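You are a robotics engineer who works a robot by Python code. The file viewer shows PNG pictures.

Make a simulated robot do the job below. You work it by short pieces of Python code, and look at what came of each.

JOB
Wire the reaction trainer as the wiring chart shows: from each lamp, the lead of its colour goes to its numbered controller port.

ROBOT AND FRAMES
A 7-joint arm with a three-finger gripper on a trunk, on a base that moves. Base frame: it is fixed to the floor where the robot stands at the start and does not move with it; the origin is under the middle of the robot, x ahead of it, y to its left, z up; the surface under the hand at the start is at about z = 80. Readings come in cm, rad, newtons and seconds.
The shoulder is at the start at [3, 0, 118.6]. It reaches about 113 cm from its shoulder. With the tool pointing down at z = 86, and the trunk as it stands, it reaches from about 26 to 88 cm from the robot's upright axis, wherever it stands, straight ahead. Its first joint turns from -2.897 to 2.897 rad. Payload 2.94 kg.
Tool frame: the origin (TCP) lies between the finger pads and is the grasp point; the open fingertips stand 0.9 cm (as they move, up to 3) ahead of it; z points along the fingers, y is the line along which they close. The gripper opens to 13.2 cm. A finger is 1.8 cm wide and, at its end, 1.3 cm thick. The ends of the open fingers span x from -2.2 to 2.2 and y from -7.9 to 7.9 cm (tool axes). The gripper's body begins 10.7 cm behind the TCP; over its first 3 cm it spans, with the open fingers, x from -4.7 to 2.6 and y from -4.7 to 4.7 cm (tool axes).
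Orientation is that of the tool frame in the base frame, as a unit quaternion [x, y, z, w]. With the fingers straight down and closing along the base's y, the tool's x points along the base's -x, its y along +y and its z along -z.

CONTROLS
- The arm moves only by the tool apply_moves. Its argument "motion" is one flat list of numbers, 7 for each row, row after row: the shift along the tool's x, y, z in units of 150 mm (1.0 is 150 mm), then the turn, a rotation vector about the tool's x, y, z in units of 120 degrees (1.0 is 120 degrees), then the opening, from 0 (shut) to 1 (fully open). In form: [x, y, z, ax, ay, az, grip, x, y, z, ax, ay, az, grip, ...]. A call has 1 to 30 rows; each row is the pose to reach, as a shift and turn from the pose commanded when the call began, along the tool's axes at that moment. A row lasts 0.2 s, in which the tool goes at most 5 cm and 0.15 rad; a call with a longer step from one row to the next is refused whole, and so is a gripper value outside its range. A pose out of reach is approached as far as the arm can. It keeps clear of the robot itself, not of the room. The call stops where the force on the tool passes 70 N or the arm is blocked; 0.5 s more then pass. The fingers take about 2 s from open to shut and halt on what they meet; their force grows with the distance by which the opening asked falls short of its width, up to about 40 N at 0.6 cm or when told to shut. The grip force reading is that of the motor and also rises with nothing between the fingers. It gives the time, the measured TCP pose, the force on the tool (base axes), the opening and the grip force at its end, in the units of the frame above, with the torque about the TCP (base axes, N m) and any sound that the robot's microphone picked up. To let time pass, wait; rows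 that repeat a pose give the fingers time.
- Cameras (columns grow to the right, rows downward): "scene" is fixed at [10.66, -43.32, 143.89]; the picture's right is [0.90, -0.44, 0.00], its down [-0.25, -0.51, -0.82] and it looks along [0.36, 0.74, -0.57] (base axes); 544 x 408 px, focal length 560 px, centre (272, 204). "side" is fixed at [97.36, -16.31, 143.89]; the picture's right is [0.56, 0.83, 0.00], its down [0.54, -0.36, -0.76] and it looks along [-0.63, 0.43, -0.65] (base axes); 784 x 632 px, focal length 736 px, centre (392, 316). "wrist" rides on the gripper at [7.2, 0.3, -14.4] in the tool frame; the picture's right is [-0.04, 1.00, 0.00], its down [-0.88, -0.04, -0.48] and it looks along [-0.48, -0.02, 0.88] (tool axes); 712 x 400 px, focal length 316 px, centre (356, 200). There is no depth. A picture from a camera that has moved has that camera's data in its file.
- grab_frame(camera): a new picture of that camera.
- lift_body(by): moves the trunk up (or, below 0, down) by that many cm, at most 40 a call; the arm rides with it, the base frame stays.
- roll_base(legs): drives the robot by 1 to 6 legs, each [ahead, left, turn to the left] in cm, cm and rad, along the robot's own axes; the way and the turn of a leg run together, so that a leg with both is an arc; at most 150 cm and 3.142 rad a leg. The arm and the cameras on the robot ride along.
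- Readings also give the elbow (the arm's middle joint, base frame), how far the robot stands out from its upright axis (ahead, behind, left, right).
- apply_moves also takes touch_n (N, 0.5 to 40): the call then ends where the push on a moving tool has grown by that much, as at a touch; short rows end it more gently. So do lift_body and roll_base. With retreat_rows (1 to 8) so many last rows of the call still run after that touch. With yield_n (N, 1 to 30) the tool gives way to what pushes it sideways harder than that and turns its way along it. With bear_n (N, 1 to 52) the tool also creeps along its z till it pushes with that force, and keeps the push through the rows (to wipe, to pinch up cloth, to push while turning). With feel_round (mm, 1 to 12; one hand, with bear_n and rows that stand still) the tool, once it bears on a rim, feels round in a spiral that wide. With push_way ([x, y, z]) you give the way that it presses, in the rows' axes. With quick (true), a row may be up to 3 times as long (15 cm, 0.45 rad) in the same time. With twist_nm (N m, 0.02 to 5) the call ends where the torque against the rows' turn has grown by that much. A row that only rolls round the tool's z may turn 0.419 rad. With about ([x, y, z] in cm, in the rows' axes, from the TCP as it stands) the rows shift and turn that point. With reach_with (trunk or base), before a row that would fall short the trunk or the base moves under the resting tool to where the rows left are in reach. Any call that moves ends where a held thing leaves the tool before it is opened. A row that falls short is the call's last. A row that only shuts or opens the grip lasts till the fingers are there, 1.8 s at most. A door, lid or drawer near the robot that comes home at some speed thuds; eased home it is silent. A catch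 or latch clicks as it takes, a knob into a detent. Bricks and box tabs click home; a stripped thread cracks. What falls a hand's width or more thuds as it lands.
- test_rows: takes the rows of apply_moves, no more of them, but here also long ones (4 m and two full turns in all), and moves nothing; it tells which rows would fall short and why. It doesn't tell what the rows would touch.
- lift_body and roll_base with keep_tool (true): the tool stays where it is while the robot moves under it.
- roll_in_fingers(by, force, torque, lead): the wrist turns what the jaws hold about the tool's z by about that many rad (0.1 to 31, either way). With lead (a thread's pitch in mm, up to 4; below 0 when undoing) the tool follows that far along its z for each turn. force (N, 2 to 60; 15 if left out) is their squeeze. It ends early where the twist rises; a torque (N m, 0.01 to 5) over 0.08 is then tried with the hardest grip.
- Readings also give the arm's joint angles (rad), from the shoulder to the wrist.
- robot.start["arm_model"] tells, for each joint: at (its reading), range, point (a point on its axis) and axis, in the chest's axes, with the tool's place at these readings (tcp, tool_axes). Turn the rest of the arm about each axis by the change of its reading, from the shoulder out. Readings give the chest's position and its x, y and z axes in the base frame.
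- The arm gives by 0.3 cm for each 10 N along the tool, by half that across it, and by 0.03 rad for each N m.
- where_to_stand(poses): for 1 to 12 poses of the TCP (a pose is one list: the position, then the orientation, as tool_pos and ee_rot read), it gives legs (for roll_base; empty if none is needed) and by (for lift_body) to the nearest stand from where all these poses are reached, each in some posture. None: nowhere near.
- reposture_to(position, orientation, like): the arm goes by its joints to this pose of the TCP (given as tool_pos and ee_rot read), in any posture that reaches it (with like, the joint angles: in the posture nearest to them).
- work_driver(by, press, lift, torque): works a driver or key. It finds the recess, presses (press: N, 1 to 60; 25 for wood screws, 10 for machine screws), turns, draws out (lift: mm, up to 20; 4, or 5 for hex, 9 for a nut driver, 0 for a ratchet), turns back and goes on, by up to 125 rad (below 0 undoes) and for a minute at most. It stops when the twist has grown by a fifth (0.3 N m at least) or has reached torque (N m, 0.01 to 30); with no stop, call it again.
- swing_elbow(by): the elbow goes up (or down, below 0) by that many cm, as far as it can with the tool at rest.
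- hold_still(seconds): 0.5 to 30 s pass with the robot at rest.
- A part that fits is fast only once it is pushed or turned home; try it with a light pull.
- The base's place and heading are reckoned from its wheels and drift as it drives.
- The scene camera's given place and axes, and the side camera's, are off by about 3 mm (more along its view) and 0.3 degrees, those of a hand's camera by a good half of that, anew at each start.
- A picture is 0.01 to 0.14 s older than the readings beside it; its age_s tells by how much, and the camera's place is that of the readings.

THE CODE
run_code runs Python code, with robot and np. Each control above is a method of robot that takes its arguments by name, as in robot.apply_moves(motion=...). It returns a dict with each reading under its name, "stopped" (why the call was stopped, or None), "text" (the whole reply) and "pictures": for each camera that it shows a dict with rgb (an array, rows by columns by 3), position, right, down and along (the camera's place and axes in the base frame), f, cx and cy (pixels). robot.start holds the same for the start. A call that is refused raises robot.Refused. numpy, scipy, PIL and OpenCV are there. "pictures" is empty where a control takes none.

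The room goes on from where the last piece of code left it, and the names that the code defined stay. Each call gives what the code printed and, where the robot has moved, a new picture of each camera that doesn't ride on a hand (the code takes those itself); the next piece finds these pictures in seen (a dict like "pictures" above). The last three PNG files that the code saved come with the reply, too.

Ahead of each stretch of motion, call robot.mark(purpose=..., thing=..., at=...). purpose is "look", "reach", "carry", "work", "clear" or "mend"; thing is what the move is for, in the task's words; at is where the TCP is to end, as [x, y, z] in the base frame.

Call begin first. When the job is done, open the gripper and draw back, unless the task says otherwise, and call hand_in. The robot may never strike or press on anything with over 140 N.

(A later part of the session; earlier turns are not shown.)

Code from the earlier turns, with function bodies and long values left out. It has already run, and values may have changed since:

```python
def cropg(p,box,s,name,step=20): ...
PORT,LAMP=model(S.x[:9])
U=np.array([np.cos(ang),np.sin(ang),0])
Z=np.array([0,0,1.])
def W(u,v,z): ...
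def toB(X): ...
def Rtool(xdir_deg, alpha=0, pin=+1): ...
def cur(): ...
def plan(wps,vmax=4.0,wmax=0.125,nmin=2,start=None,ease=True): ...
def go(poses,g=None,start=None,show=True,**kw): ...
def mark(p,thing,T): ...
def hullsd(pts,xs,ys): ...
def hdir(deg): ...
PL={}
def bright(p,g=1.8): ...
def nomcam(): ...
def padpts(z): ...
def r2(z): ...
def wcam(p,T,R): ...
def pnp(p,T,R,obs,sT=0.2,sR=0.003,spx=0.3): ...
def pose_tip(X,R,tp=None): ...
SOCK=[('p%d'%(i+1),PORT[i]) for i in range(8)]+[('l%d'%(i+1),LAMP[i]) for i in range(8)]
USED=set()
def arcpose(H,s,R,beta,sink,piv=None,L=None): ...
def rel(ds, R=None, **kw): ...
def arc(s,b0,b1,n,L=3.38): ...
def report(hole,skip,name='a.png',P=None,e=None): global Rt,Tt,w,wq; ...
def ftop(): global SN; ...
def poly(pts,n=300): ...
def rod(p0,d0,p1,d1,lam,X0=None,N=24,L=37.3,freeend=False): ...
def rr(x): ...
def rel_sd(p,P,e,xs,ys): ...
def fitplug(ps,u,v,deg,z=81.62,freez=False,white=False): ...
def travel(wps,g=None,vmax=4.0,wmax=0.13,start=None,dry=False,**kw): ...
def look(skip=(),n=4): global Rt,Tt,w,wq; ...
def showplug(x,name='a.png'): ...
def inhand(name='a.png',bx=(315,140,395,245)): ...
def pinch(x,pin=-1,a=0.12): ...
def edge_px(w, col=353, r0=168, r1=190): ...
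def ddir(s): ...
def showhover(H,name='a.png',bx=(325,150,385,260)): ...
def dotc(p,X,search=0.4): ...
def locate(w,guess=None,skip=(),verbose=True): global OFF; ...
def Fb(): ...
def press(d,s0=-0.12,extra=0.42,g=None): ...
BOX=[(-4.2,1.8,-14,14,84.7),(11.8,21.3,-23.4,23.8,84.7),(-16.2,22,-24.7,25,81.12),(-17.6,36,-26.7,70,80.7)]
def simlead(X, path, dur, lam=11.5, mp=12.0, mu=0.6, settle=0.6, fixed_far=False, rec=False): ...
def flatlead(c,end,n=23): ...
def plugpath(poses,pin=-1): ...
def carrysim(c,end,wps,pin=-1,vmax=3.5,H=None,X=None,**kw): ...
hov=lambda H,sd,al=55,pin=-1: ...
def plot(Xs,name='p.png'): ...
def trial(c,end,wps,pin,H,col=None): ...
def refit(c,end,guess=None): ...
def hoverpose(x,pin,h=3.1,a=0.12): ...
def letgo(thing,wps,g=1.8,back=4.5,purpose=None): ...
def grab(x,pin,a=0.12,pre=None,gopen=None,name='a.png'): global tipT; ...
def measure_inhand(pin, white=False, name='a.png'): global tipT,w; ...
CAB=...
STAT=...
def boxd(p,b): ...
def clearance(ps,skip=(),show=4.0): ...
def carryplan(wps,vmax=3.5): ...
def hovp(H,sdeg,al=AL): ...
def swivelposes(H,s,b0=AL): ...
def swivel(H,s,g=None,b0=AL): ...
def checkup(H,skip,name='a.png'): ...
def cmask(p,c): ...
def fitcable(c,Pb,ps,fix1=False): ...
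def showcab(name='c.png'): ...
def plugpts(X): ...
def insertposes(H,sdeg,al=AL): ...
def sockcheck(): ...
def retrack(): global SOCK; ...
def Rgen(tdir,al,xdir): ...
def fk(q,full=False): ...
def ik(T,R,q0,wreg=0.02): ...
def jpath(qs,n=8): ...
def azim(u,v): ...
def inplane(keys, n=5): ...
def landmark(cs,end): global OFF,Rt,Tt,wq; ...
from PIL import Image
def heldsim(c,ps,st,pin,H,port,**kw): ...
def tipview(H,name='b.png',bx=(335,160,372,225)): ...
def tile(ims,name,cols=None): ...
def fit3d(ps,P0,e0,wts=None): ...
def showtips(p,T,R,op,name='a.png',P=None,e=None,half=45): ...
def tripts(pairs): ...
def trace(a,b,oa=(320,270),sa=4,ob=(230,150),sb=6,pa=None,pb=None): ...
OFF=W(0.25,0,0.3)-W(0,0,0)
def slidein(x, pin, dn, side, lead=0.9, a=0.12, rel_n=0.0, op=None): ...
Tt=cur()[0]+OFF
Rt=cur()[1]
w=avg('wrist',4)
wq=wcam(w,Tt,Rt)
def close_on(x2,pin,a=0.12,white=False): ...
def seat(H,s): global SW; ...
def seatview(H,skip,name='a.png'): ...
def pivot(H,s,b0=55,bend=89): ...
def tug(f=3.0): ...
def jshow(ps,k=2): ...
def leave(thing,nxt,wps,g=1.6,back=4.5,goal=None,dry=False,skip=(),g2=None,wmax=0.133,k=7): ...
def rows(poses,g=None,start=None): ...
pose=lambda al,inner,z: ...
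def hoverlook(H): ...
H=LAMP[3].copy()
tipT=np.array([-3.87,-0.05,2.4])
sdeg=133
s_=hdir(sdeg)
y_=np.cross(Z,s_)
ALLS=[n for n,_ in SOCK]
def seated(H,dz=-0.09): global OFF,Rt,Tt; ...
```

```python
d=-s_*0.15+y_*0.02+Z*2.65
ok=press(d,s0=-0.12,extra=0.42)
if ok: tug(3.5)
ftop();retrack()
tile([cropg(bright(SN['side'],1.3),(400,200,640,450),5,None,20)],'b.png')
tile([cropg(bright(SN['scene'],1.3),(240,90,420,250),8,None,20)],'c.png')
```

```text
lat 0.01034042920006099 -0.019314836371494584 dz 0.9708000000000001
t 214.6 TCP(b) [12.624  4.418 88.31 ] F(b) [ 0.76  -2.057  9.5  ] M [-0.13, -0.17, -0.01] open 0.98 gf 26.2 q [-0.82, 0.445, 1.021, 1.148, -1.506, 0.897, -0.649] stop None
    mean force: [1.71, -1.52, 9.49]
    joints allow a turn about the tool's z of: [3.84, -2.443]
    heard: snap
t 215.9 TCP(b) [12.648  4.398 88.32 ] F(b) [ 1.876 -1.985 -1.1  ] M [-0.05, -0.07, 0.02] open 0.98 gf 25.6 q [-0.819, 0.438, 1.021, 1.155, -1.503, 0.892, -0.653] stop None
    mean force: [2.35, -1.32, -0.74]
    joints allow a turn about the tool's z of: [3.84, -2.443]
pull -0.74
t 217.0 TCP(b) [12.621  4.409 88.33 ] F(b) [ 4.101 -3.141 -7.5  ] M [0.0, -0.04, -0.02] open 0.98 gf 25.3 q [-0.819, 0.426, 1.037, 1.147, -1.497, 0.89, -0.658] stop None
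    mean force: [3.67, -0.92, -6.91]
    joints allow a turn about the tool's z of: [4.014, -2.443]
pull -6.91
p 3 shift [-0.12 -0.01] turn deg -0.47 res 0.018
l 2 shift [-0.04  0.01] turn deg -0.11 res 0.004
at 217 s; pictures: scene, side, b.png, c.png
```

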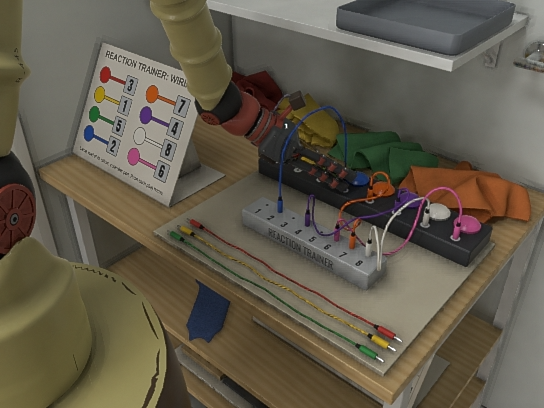

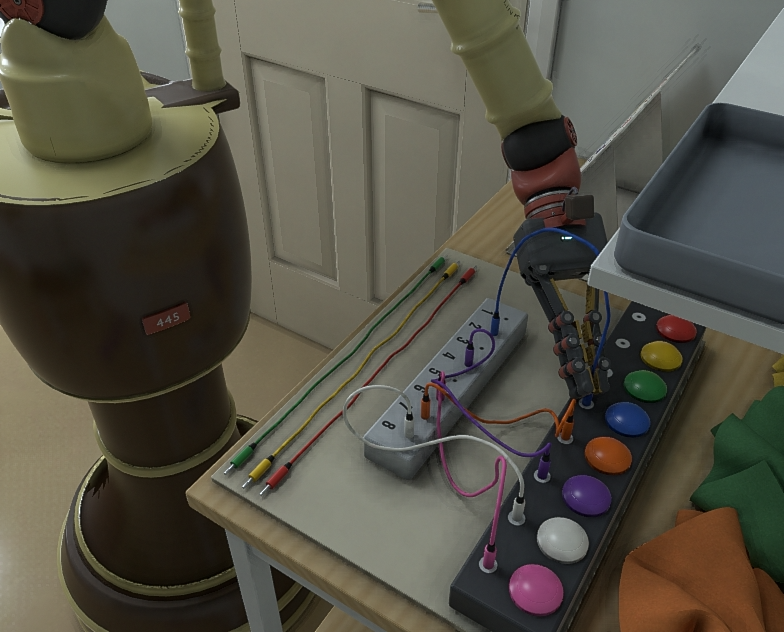

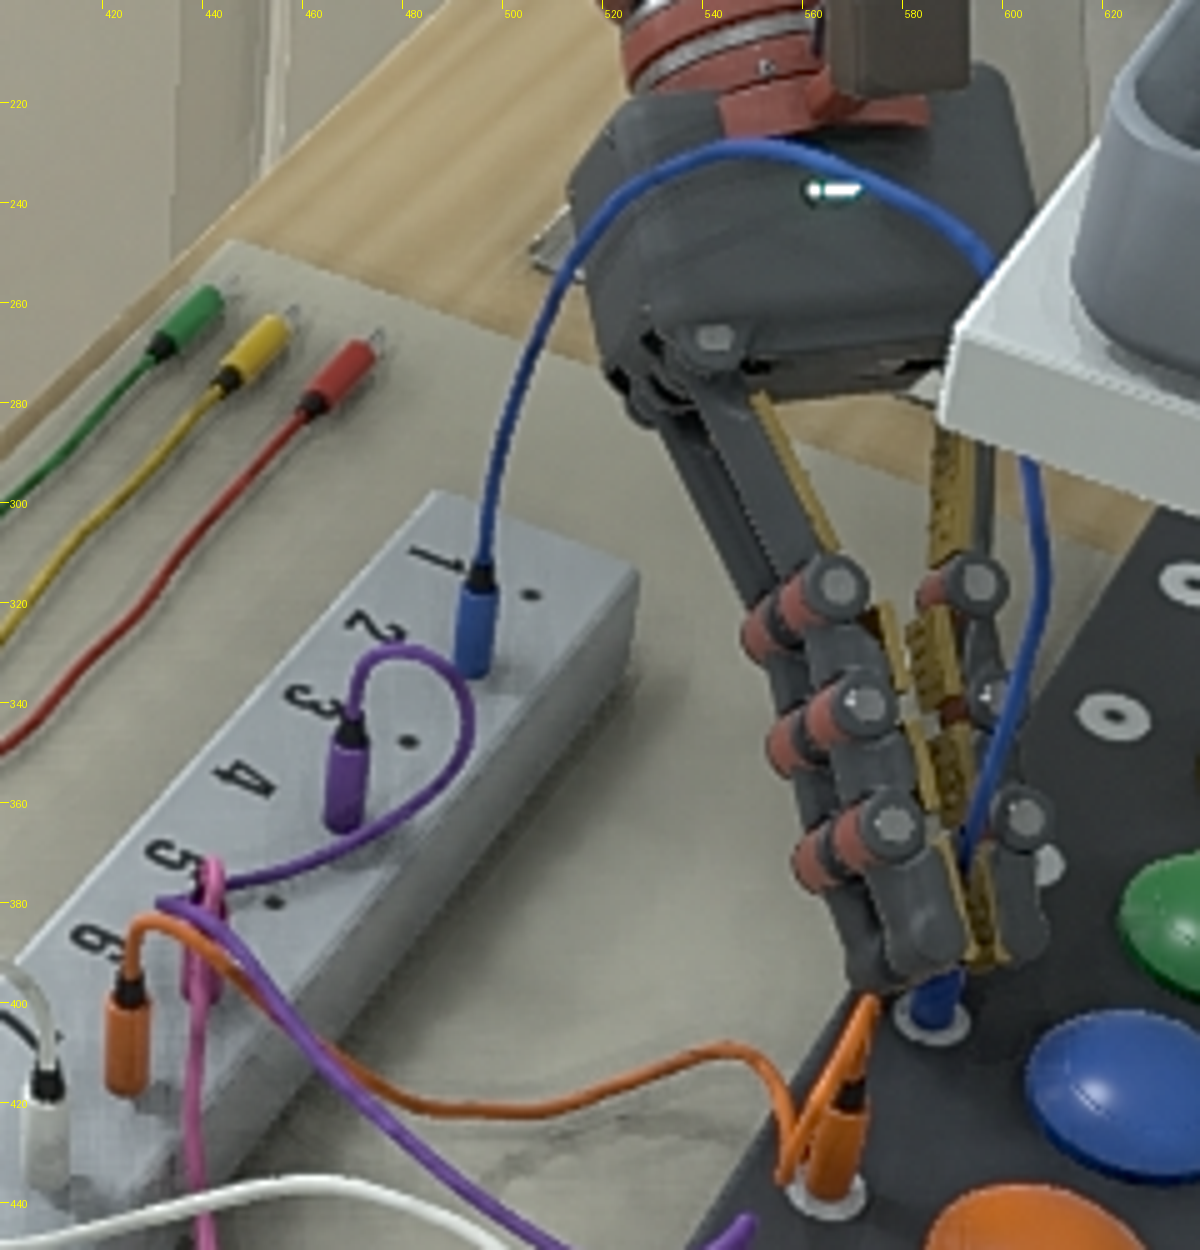

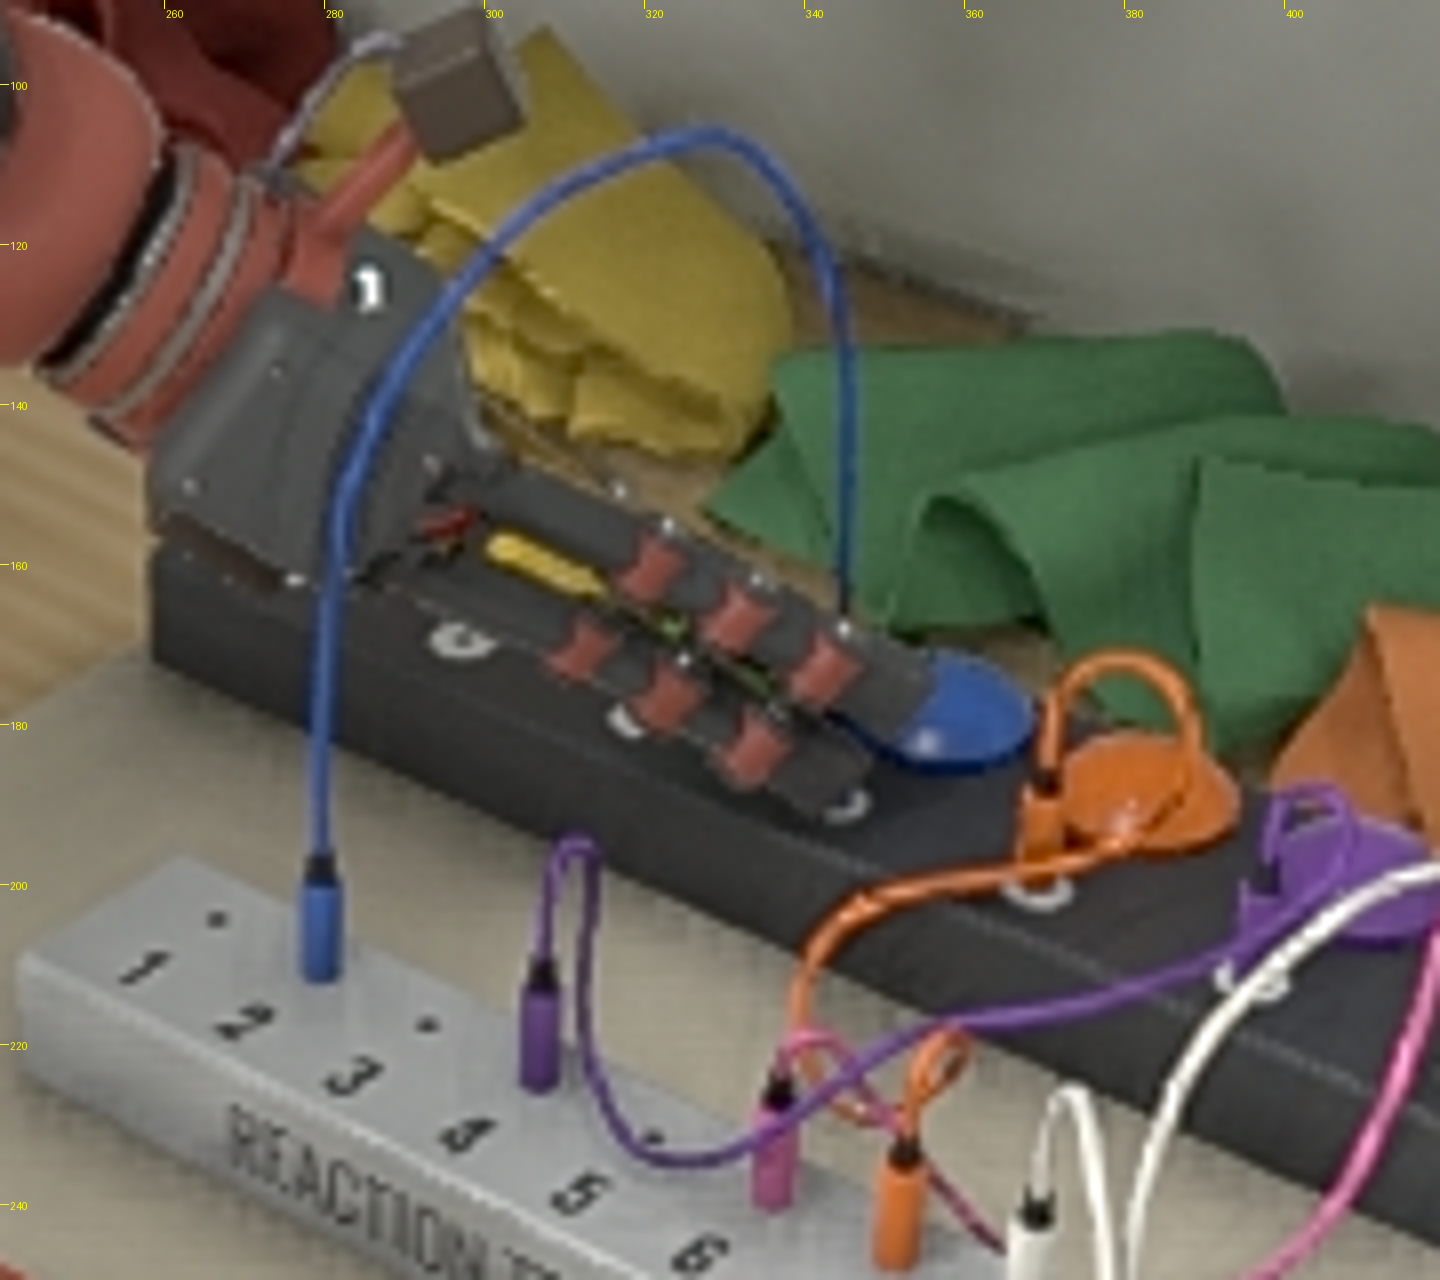

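```python
USED.add('l4');STAT['l4']=plugpts(LAMP[3])
CAB['blue']=trace([(483,562),(495,470),(530,350),(600,215),(680,160),(760,146),(850,175),(940,225),(990,275),(1030,460),(1043,570),(1020,700),(975,830),(960,910)],
 [(321,855),(325,700),(340,520),(390,380),(480,260),(590,175),(700,133),(770,170),(830,270),(848,420),(845,600),(842,690)],oa=(400,200),sa=5,ob=(240,90),sb=8)
print([tuple(a.round(1).tolist()) for a in CAB['blue'][::3]])
for c in('red','yellow','green'): refit(c,'L');refit(c,'R')
def chain(wps,start=None,show=0,n=30,skip=None):
    st=start or (cur()[0]+OFF,cur()[1]);ps=plan(wps,4.0,0.13,start=st);idx=np.unique(np.linspace(0,len(ps)-1,min(n,len(ps))).round().astype(int))
    print(len(ps),robot.test_rows(motion=rows([ps[i] for i in idx],start=st))['text'])
    if show: jshow(ps,show)
    if skip is not None: clearance(ps,skip)
    return ps
tipT=np.array([-3.92,-0.05,2.4]);x=PL['green','L'];hv=hoverpose(x,-1);rest,R=cur();H=PORT[4].copy()
w0=[(rest-R[:,2]*5,R),(W(2,15.5,96),Rtool(125,32,-1)),(W(-9,18,93),Rtool(102,8,-1)),hv]
for sd in(150,157,165):
    w1=[(W(-13,17,90),Rtool(100,35,-1)),(W(-8,8,92),Rtool(115,55,-1)),(W(-3,1,92),Rtool(sd-10,55,-1))]+insertposes(H,sd)
    print(sd);chain(w0+w1,show=6 if sd==157 else 0);clearance(insertposes(H,sd),show=2.5)
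```

```text
len 36.8 err 0.11
[(-0.1, 7.9, 88.4), (0.0, 7.9, 91.2), (0.3, 8.1, 94.0), (0.9, 8.1, 96.8), (2.1, 7.8, 99.3), (3.9, 7.1, 101.4), (6.2, 6.3, 102.7), (8.9, 5.3, 103.1), (11.3, 4.9, 101.8), (12.5, 4.0, 99.4), (13.4, 3.8, 96.7), (13.6, 3.6, 93.9), (13.5, 3.3, 91.1), (13.5, 3.2, 88.3)]
red L [-10.033  18.721  90.555  81.62 ]
red R [-10.038 -19.713 -89.901  81.62 ]
yellow L [-12.557  18.468  92.212  81.62 ]
yellow R [-12.178 -20.006 -89.028  81.62 ]
green L [-14.865  18.72   92.028  81.62 ]
green R [-14.903 -19.719 -89.746  81.62 ]
150
28 every row is in reach
{'pink': (0.9, 'fing', 0.0), 'purple': (-0.2, 'fing', 5.0), 'panel': (0.4, 'fing', 5.0), 'p6': (0.3, 'fing', 0.0), 'p4': (-0.0, 'thumb2', 5.0)}
157
29 every row is in reach
[11.9  5.  89.2] [-0.83  0.42  1.03  1.15 -1.48  0.89 -0.67]
[-1.  16.5 95.7] [-0.95  0.19  0.84  1.4  -0.63  0.81 -1.05]
[-14.9  18.5  87.2] [-0.91  0.07  0.98  1.63 -0.08  0.48 -1.03]
[-11.4  14.3  91. ] [-1.14  0.23  0.97  1.43 -0.79  1.04 -0.51]
[-3.9  2.  92. ] [-0.89 -0.04  1.23  1.65 -1.78  0.87 -0.35]
[-1.6 -1.  88.5] [-0.7  -0.09  1.39  1.61 -2.31  0.8  -0.21]
{'pink': (1.1, 'fing', 0.0), 'purple': (-0.3, 'fing', 5.0), 'panel': (0.4, 'fing', 5.0), 'p6': (0.5, 'fing', 0.0), 'p4': (0.2, 'thumb2', 5.0)}
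165
30 every row is in reach
{'pink': (1.1, 'fing2', 1.0), 'purple': (-0.2, 'fing', 5.0), 'panel': (0.4, 'fing', 5.0), 'p6': (0.7, 'fing', 0.0), 'p4': (0.5, 'thumb2', 2.5)}
at 217 s; pictures: scene, side
```

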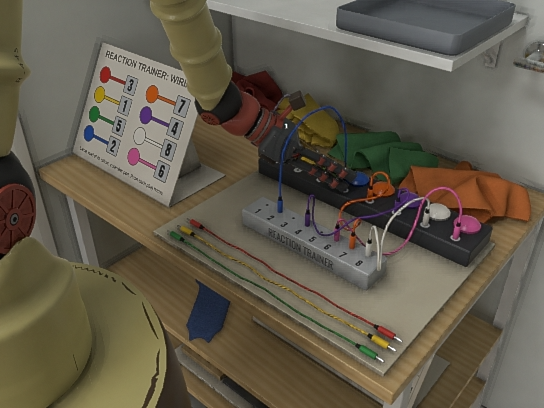

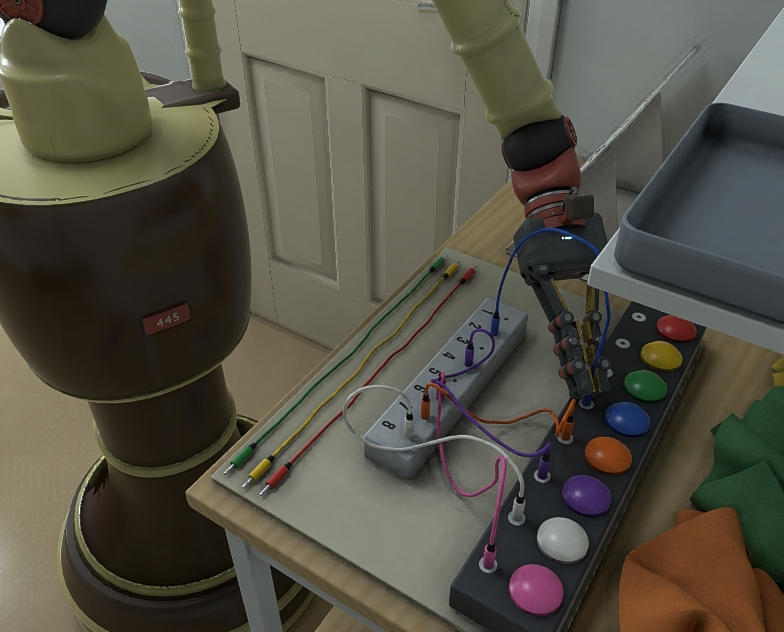

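```python
x=PL['green','L'].copy();hv=hoverpose(x,-1);hv=(hv[0]-hdir(x[2])*0.9-U*0.2,hv[1])
wps=[(W(2,16,95.5),Rtool(126,33,-1)),(W(-9.5,18,92.5),Rtool(102,8,-1)),hv]
ps=leave("blue lead's plug","green lead's left plug",wps,g=1.55,back=5,goal=hoverpose(x,-1,0)[0],skip=('l4',),dry=True)
```

```text
{'blue': (3.3, 'pf1', 0.0), 'chart': (3.8, 'body', 1.5)}
17 every row is in reach
at 217 s; pictures: scene, side
```

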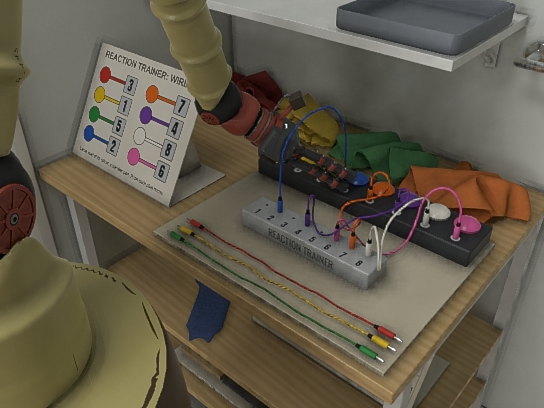

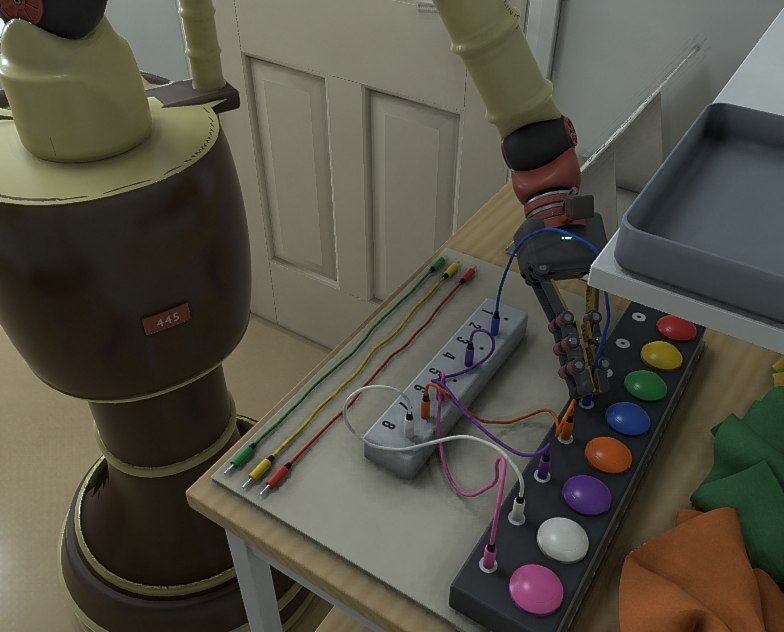

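```python
ps=leave("blue lead's plug","green lead's left plug",wps,g=1.55,back=5,goal=hoverpose(x,-1,0)[0],skip=('l4',))
OFF=W(0.1,-0.35,0.27)-W(0,0,0);ftop();retrack();look();showplug(x);Image.fromarray(w['rgb']).save('w.png')
print(fitplug([wq],*x[:3]),fitplug([wq],*PL['red','L'][:3]))
```

```text
{'blue': (3.3, 'pf1', 0.0), 'chart': (3.8, 'body', 1.5)}
17 every row is in reach
t 222.0 TCP(b) [-15.041  18.054  87.09 ] F(b) [ 0.096 -0.8   -1.1  ] M [0.01, 0.0, 0.0] open 1.54 gf 0.1 q [-0.883, 0.054, 0.958, 1.67, -0.007, 0.452, -1.11] stop None
    joints allow a turn about the tool's z of: [4.014, -1.745]
p 3 shift [-0.12 -0.01] turn deg -0.49 res 0.021
l 3 shift [-0.02  0.02] turn deg -0.07 res 0.007
loc ['p1'] dx [ 0.022  0.141  0.071  0.    -0.     0.001] res 0.03 TCP [-14.866  17.826  87.431] off(b) [ 0.175 -0.229  0.341]
[-14.903  18.888  90.396  81.62 ] [-10.049  18.81   88.388  81.62 ]
at 222 s; pictures: scene, side, a.png, w.png
```

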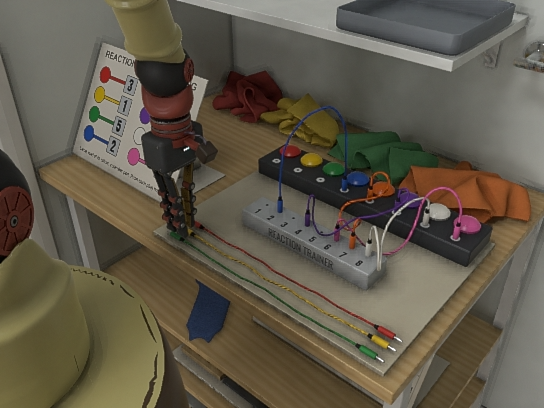

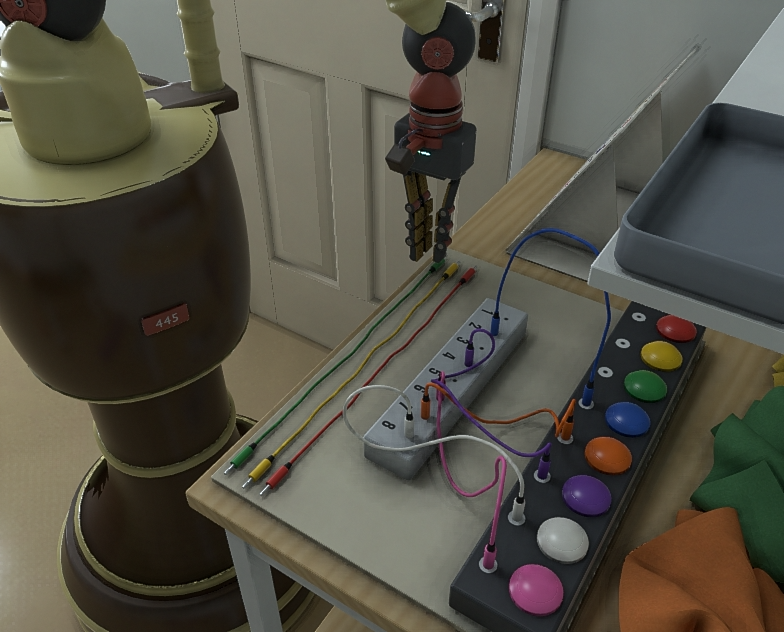

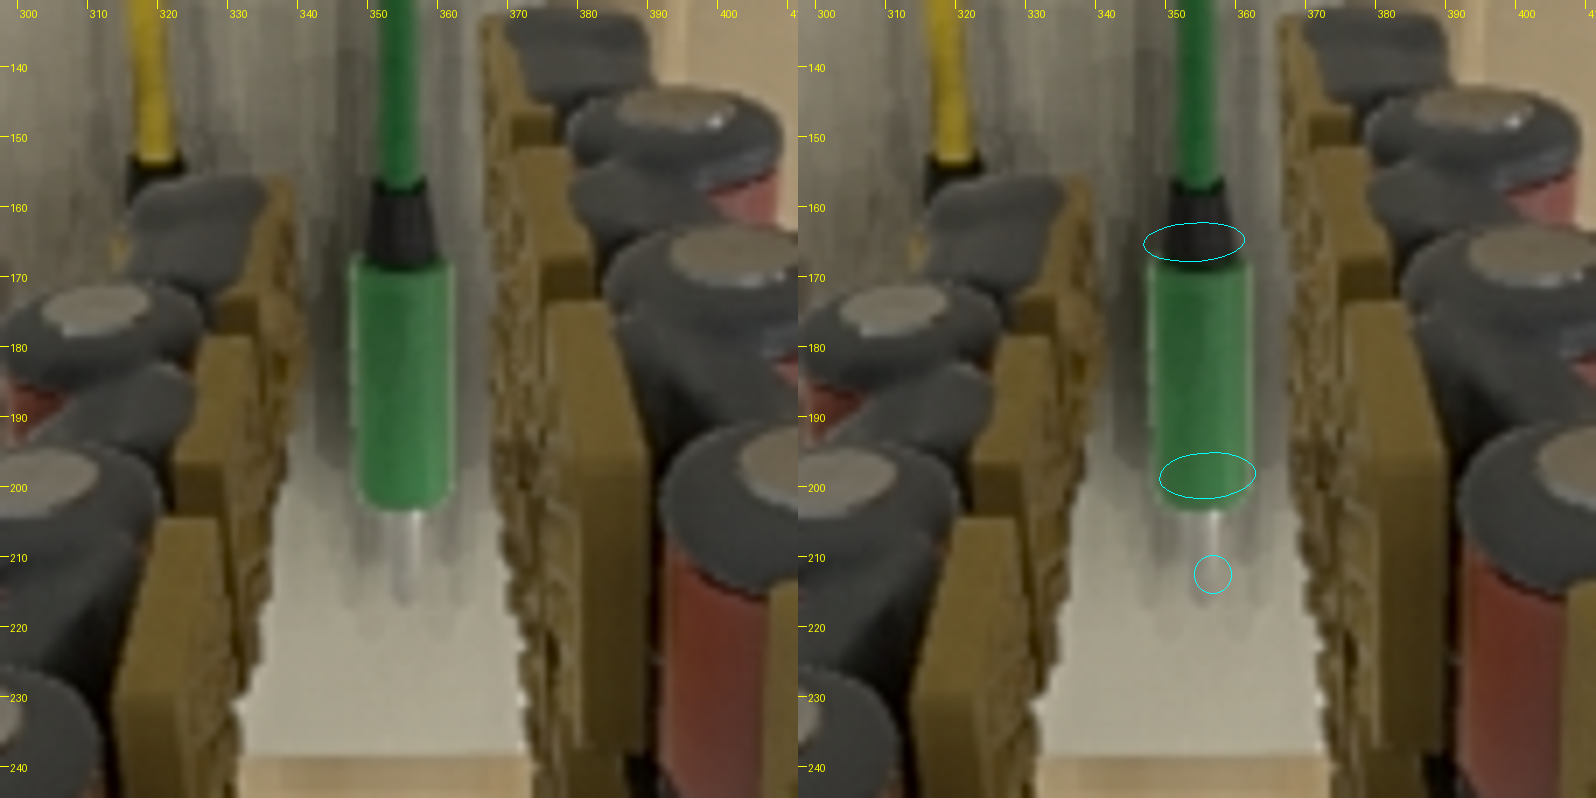

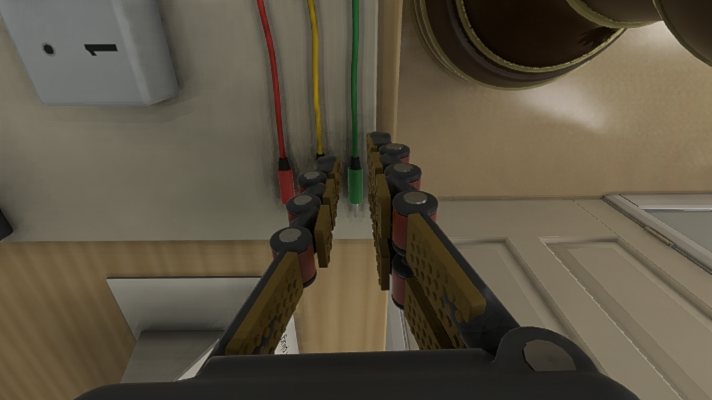

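```python
x=fitplug([wq],*x[:3]);x[2]=90.7
ps=slidein(x,-1,2.33,-1,rel_n=-0.25);ps[-1]=(ps[-1][0]+hdir(x[2])*0.05,ps[-1][1]);print([tuple(toB(p[0]).round(2).tolist()) for p in ps])
mark('reach',"green lead's left plug",ps[-1][0])
r=go(ps,start=(Tt,Rt),touch_n=8)
look();x2=fitplug([wq],x[0]-0.25,x[1],x[2]-2);print(x2,(W(x2[0],x2[1],81.62)-Tt)@Rt);showplug(x2)
```

```text
[(-15.17, 16.98, 86.27), (-15.17, 16.98, 85.05), (-15.17, 16.98, 84.38), (-15.18, 17.13, 84.15), (-15.28, 17.63, 84.13), (-15.59, 17.71, 84.13), (-15.57, 17.78, 84.13), (-15.23, 18.03, 84.13), (-15.24, 18.52, 84.13), (-15.24, 18.81, 84.13)]
t 225.2 TCP(b) [-15.418  18.908  83.79 ] F(b) [ 0.16  -0.393  1.5  ] M [0.0, -0.03, -0.01] open 1.54 gf 0.1 q [-0.902, 0.12, 0.986, 1.634, 0.0, 0.4, -1.084] stop None
    joints allow a turn about the tool's z of: [4.014, -1.92]
no sockets
[-15.092  18.88   88.695  81.62 ] [-0.201 -0.159  2.51 ]
at 225 s; pictures: scene, side, a.png
```

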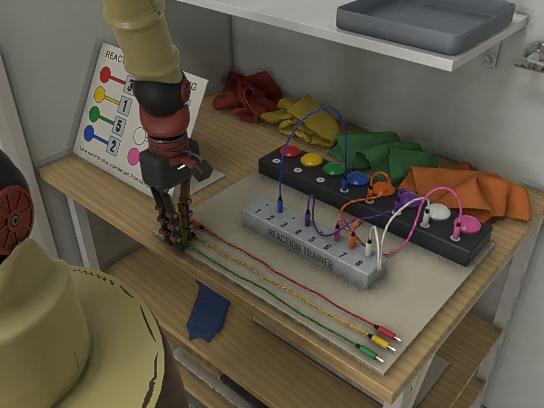

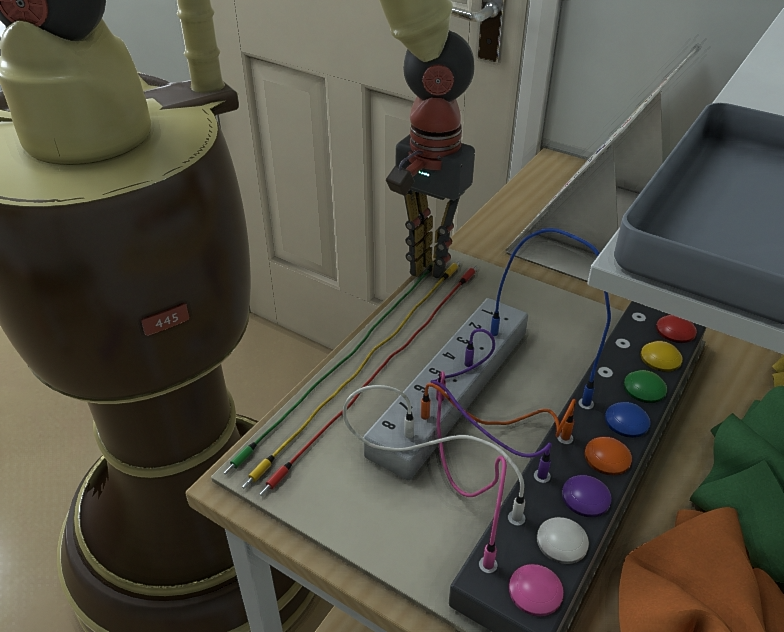

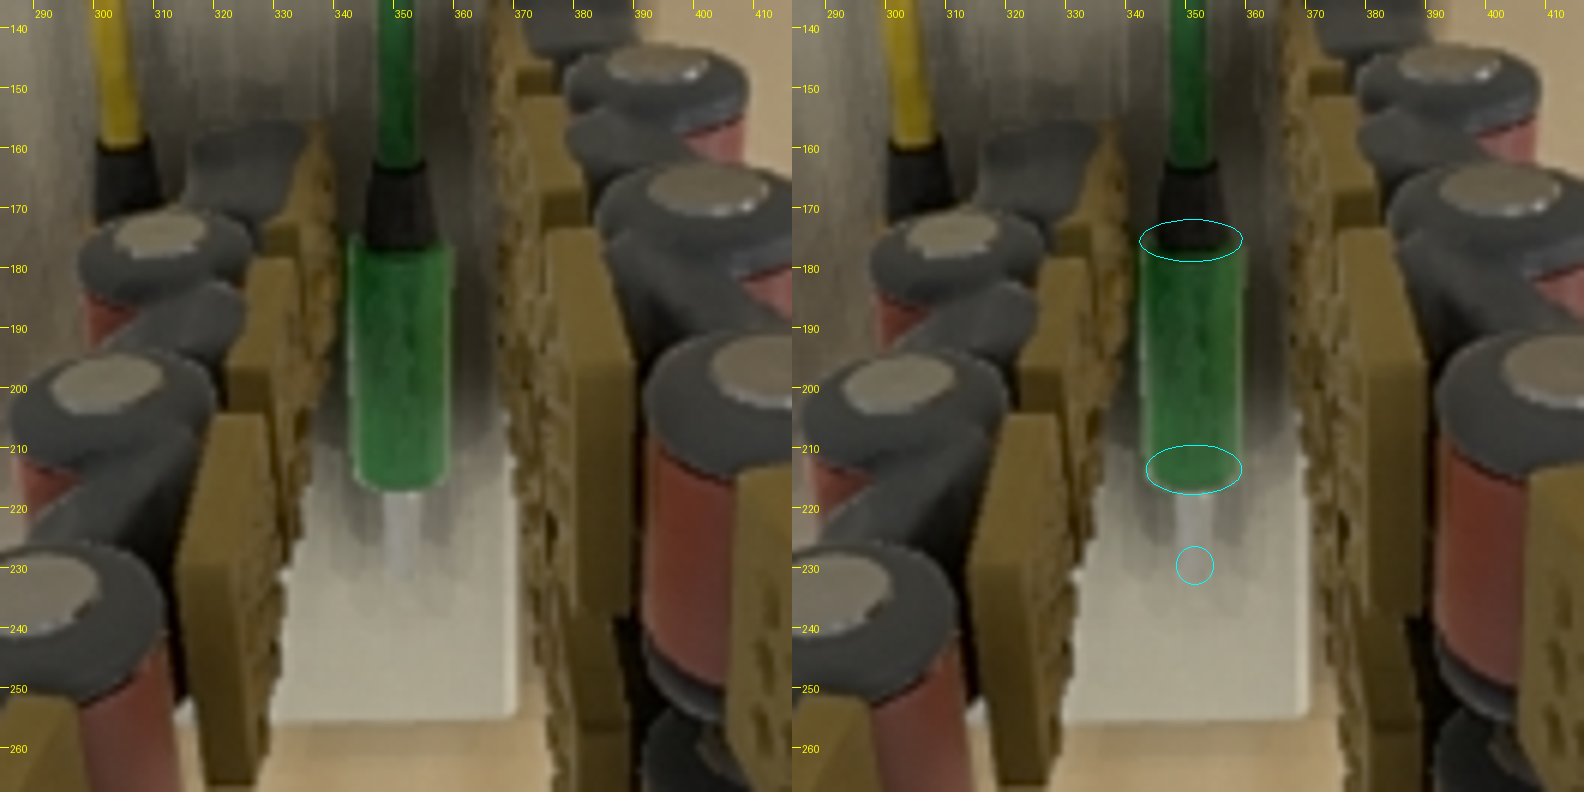

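```python
close_on(x2,-1,a=0.19)
def simlead2(X,path,dur,lam=9,mp=20.,mu=0.8,ky=0.12,settle=0.5,fixed_far=False,K0=None,posts=()):
    X=X.copy();n=len(X);l0=np.r_[3.35,np.full(n-3,37.3/(n-3)),3.35];h=l0[1]
    m=np.full(n,h);m[[1,-2]]=h/2+mp*0.35;m[[0,-1]]=mp*0.65;rad=np.full(n,0.17);rad[[0,1,-2,-1]]=0.45
    g=981.;EI=lam**3*g;kb=np.full(n-2,EI/h);kb[[0,-1]]*=2;dt=3e-4;Vv=np.zeros_like(X)
    ts=np.linspace(0,dur,len(path));P=np.array(path);ns=int((dur+settle)/dt);tt=np.minimum(np.arange(ns)*dt,dur)
    PP=np.stack([np.interp(tt,ts,P.reshape(len(P),6)[:,k]) for k in range(6)],1).reshape(ns,2,3);far=X[-2:].copy()
    cr=lambda a,b:np.stack([a[:,1]*b[:,2]-a[:,2]*b[:,1],a[:,2]*b[:,0]-a[:,0]*b[:,2],a[:,0]*b[:,1]-a[:,1]*b[:,0]],1)
    PS=np.array(posts,float).reshape(-1,4)
    for i in range(ns):
        D=np.diff(X,axis=0);l=np.sqrt((D*D).sum(1));t=D/l[:,None];F=np.zeros_like(X)
        fa=(3000*g*(l-l0)/l0)[:,None]*t
        K=cr(t[:-1],t[1:])*(2/np.maximum(1+(t[:-1]*t[1:]).sum(1),.3))[:,None];tm=t[:-1]+t[1:];tm/=np.sqrt((tm*tm).sum(1))[:,None]
        if K0 is None: K0=K.copy()
        K0=K0-tm*(K0*tm).sum(1)[:,None];E=K-K0;e=np.sqrt((E*E).sum(1))+1e-12;E*=np.minimum(1,ky*h/e)[:,None];K0=K-E;M=kb[:,None]*E
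        G_=np.zeros_like(D);G_[:-1]-=cr(M,t[:-1])/l[:-1,None];G_[1:]+=cr(M,t[1:])/l[1:,None]
        fa+=G_;F[:-1]+=fa;F[1:]-=fa
        Vv+=dt*F/m[:,None];Vv[:,2]-=dt*g;Vv*=1-dt*6;Vv[1:-1]+=0.02*(Vv[:-2]+Vv[2:]-2*Vv[1:-1])*(h/m[1:-1,None])
        for u0,u1,v0,v1,z1 in BOX:
            d=np.stack([X[:,0]-u0,u1-X[:,0],X[:,1]-v0,v1-X[:,1],z1-X[:,2]],1)+rad[:,None];j=np.nonzero((d.min(1)>0)&(X[:,2]>z1-4))[0]
            if len(j):
                a=d[j].argmin(1);nn=np.array([[-1,0,0],[1,0,0],[0,-1,0],[0,1,0],[0,0,1.]])[a];vn=(Vv[j]*nn).sum(1);J=np.maximum(d[j,a]*60-vn,0)
                vt=Vv[j]-vn[:,None]*nn;s=np.sqrt((vt*vt).sum(1))+1e-9;Vv[j]+=J[:,None]*nn-vt*np.minimum(1,mu*J/s)[:,None]
        if len(PS):
            Q=np.concatenate([np.broadcast_to(PS[None,:,:2],(n,len(PS),2)),np.minimum(X[:,None,2],PS[None,:,2])[...,None]],2);dd=X[:,None]-Q;ds=np.sqrt((dd*dd).sum(2))+1e-9;a,b=np.nonzero(ds<PS[None,:,3])
            if len(a):
                nn=dd[a,b]/ds[a,b][:,None];vn=(Vv[a]*nn).sum(1);Vv[a]+=np.maximum((PS[b,3]-ds[a,b])*40-vn,0)[:,None]*nn
        X+=dt*Vv;Vv[:2]=(PP[i]-PP[max(i-1,0)])/dt;X[:2]=PP[i]
        if fixed_far: X[-2:]=far;Vv[-2:]=0
    return X,K0
def csim(c,end,wps,H,posts,pin=-1,**kw):
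    a=PL0[c,end];R=Rtool(a[2],0,pin);T=W(a[0],a[1],83.98)-hdir(a[2])*0.12
    ps=[(T,R)]+plan([(T+Z*3,R)]+wps,3.5,0.13,start=(T,R));pp=plugpath(ps,pin);sv=dict(PL);PL.update(PL0);X=flatlead(c,end);PL.update(sv)
    return simlead2(X,pp,0.2*len(ps),posts=posts,**kw)
PL0=dict(PL);PL0['purple','L']=np.array([-7.925,18.54,91,81.62])
wp=[(W(-10.3,-17.5,93),Rtool(-125,10,-1)),(W(-9.5,-8,97),Rtool(-155,30,-1)),(W(-3.2,0,94),Rtool(-150,50,-1)),hovp(PORT[3],-150)]
posts=[(0,8,91,1),(0,-4.8,87.5,1),(0,-8,88,1),(0,-11.1,90,1)];out=[]
import time;t0=time.time()
for (lam,ky),col in zip(((11,0.03),(11,0.06),(9,0.1),(7,0.3)),('red','cyan','yellow','lime')):
    X,_=csim('purple','R',wp,PORT[3],posts,lam=lam,ky=ky);out.append((X,col));print(lam,ky,X[-2].round(1),time.time()-t0)
plot(out)
```

```text
t 226.6 TCP(b) [-15.267  19.138  83.8  ] F(b) [ 1.192 -1.805  5.5  ] M [0.03, -0.01, -0.04] open 0.94 gf 26.3 q [-0.906, 0.124, 0.986, 1.63, -0.002, 0.398, -1.079] stop None
    joints allow a turn about the tool's z of: [4.014, -1.92]
a 0.08415379647016452 tipT [-3.884 -0.06   2.4  ]
11 0.03 [-8.  17.8 81.6] 4.145131349563599
11 0.06 [-8.3 18.1 81.6] 8.338018655776978
9 0.1 [-7.9 18.1 81.6] 12.75879430770874
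7 0.3 [-7.9 17.8 81.6] 17.23520064353943
at 227 s; pictures: scene, side, a.png, p.png
```

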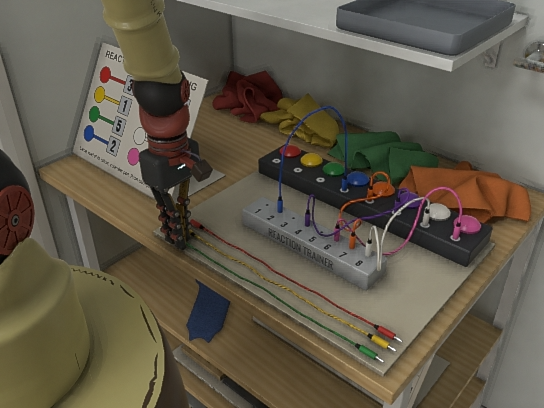

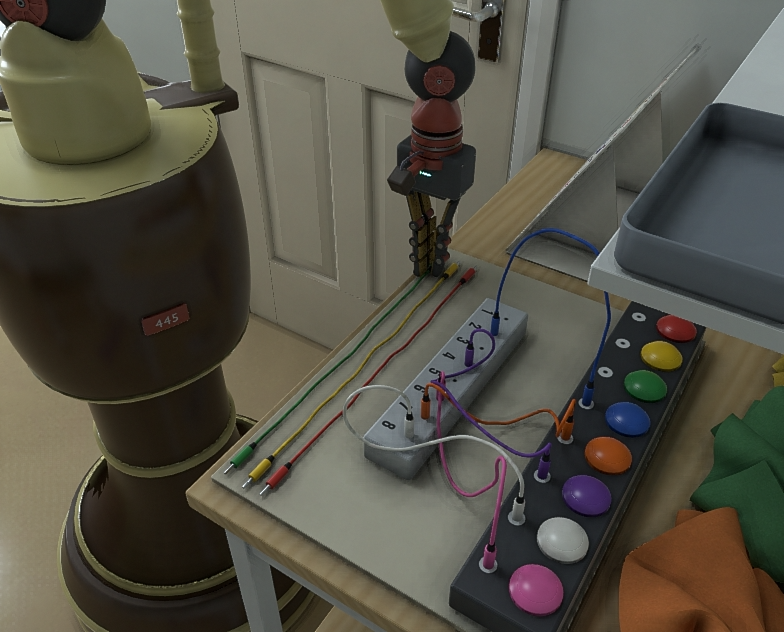

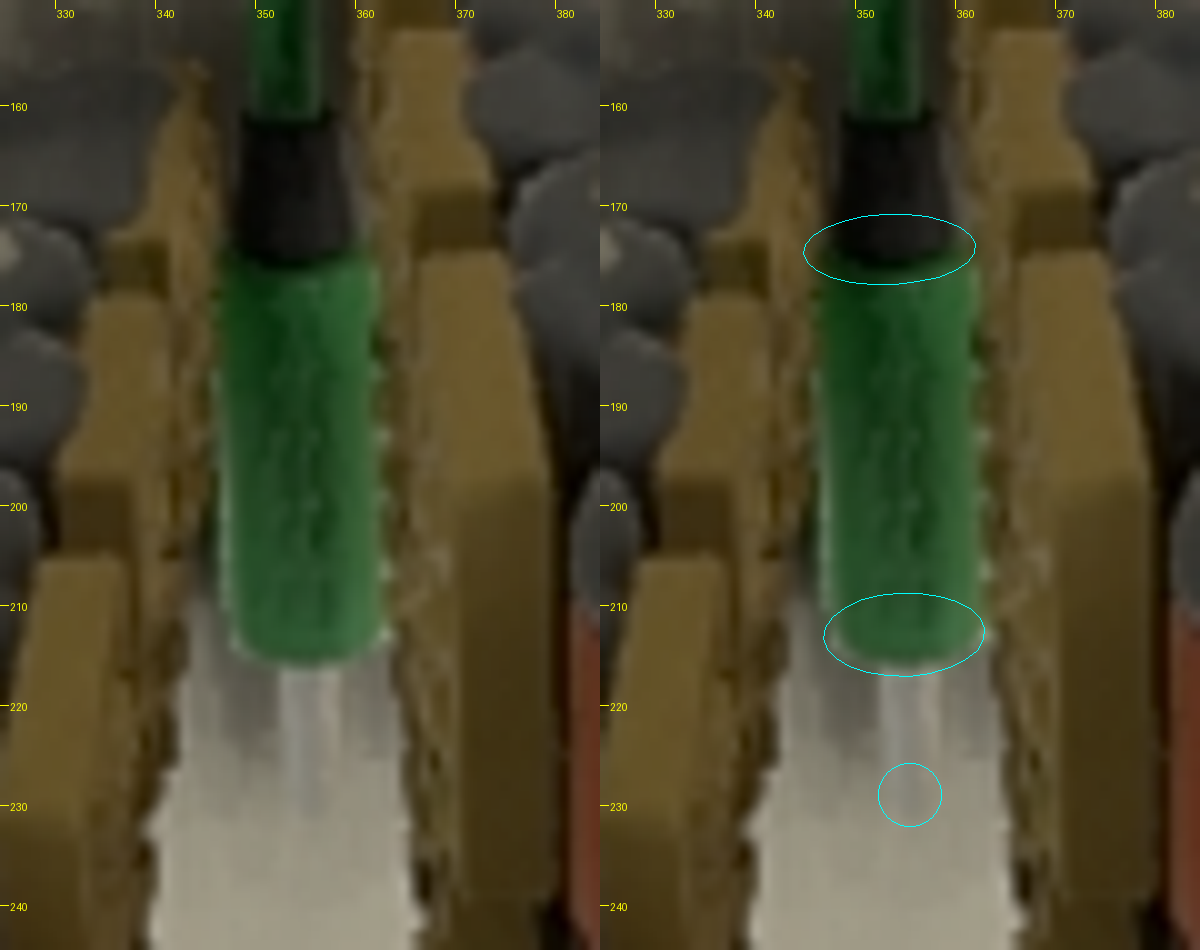

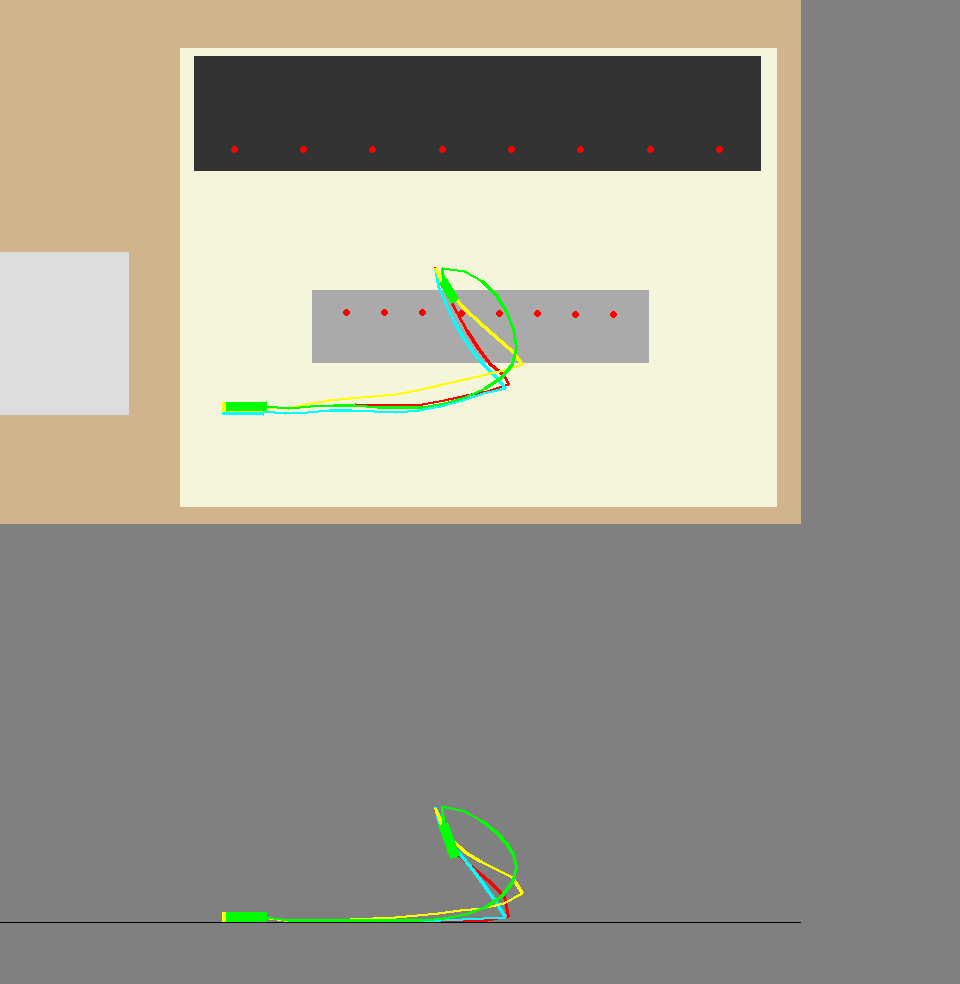

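```python
tipT=np.array([-3.87,-0.05,2.4]);H=PORT[4].copy()
posts=[(0,8,99,1),(0,1.6,89.5,1),(1.8,2,89,1),(0,-4.8,88,1),(0,-8,88.5,1),(0,-11.1,90,1),(-2.5,-13.3,91.5,1),(-4.7,-15.2,91,1)]
cands={'low':[(W(-13.5,17,90),Rtool(100,35,-1)),(W(-8,8,92),Rtool(115,55,-1)),(W(-3,0.5,92.5),Rtool(152,55,-1)),hovp(H,168)],
 'high':[(W(-12.5,16,93),Rtool(105,15,-1)),(W(-7,7,98),Rtool(130,35,-1)),(W(-2,0,95),Rtool(160,52,-1)),hovp(H,168)],
 'front':[(W(-14,15,91),Rtool(105,25,-1)),(W(-12,4,93),Rtool(130,45,-1)),(W(-6,-2,93.5),Rtool(160,55,-1)),hovp(H,168)]}
for (k,wp),nm in zip(cands.items(),'abc'):
    out=[]
    for (lam,ky),col in zip(((7,0.3),(8,1.0),(9,0.3)),('red','cyan','yellow')):
        X,_=csim('green','L',wp,H,posts,lam=lam,ky=ky);out.append((X,col));print(k,lam,ky,X[-2].round(1),X[:,2].max().round(1))
    plot(out,nm+'.png')
```

```text
low 7 0.3 [-15.2 -19.   81.6] 90.5
low 8 1.0 [-16.  -19.1  81.6] 91.1
low 9 0.3 [-15.8 -19.2  81.6] 90.9
high 7 0.3 [-15.1 -19.   81.6] 90.4
high 8 1.0 [-15.2 -19.   81.6] 90.9
high 9 0.3 [-15.3 -19.   81.6] 91.4
front 7 0.3 [-15.3 -19.   81.6] 90.9
front 8 1.0 [-16.  -19.1  81.6] 91.0
front 9 0.3 [-15.9 -19.7  81.6] 90.6
at 227 s; pictures: a.png, b.png, c.png
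```

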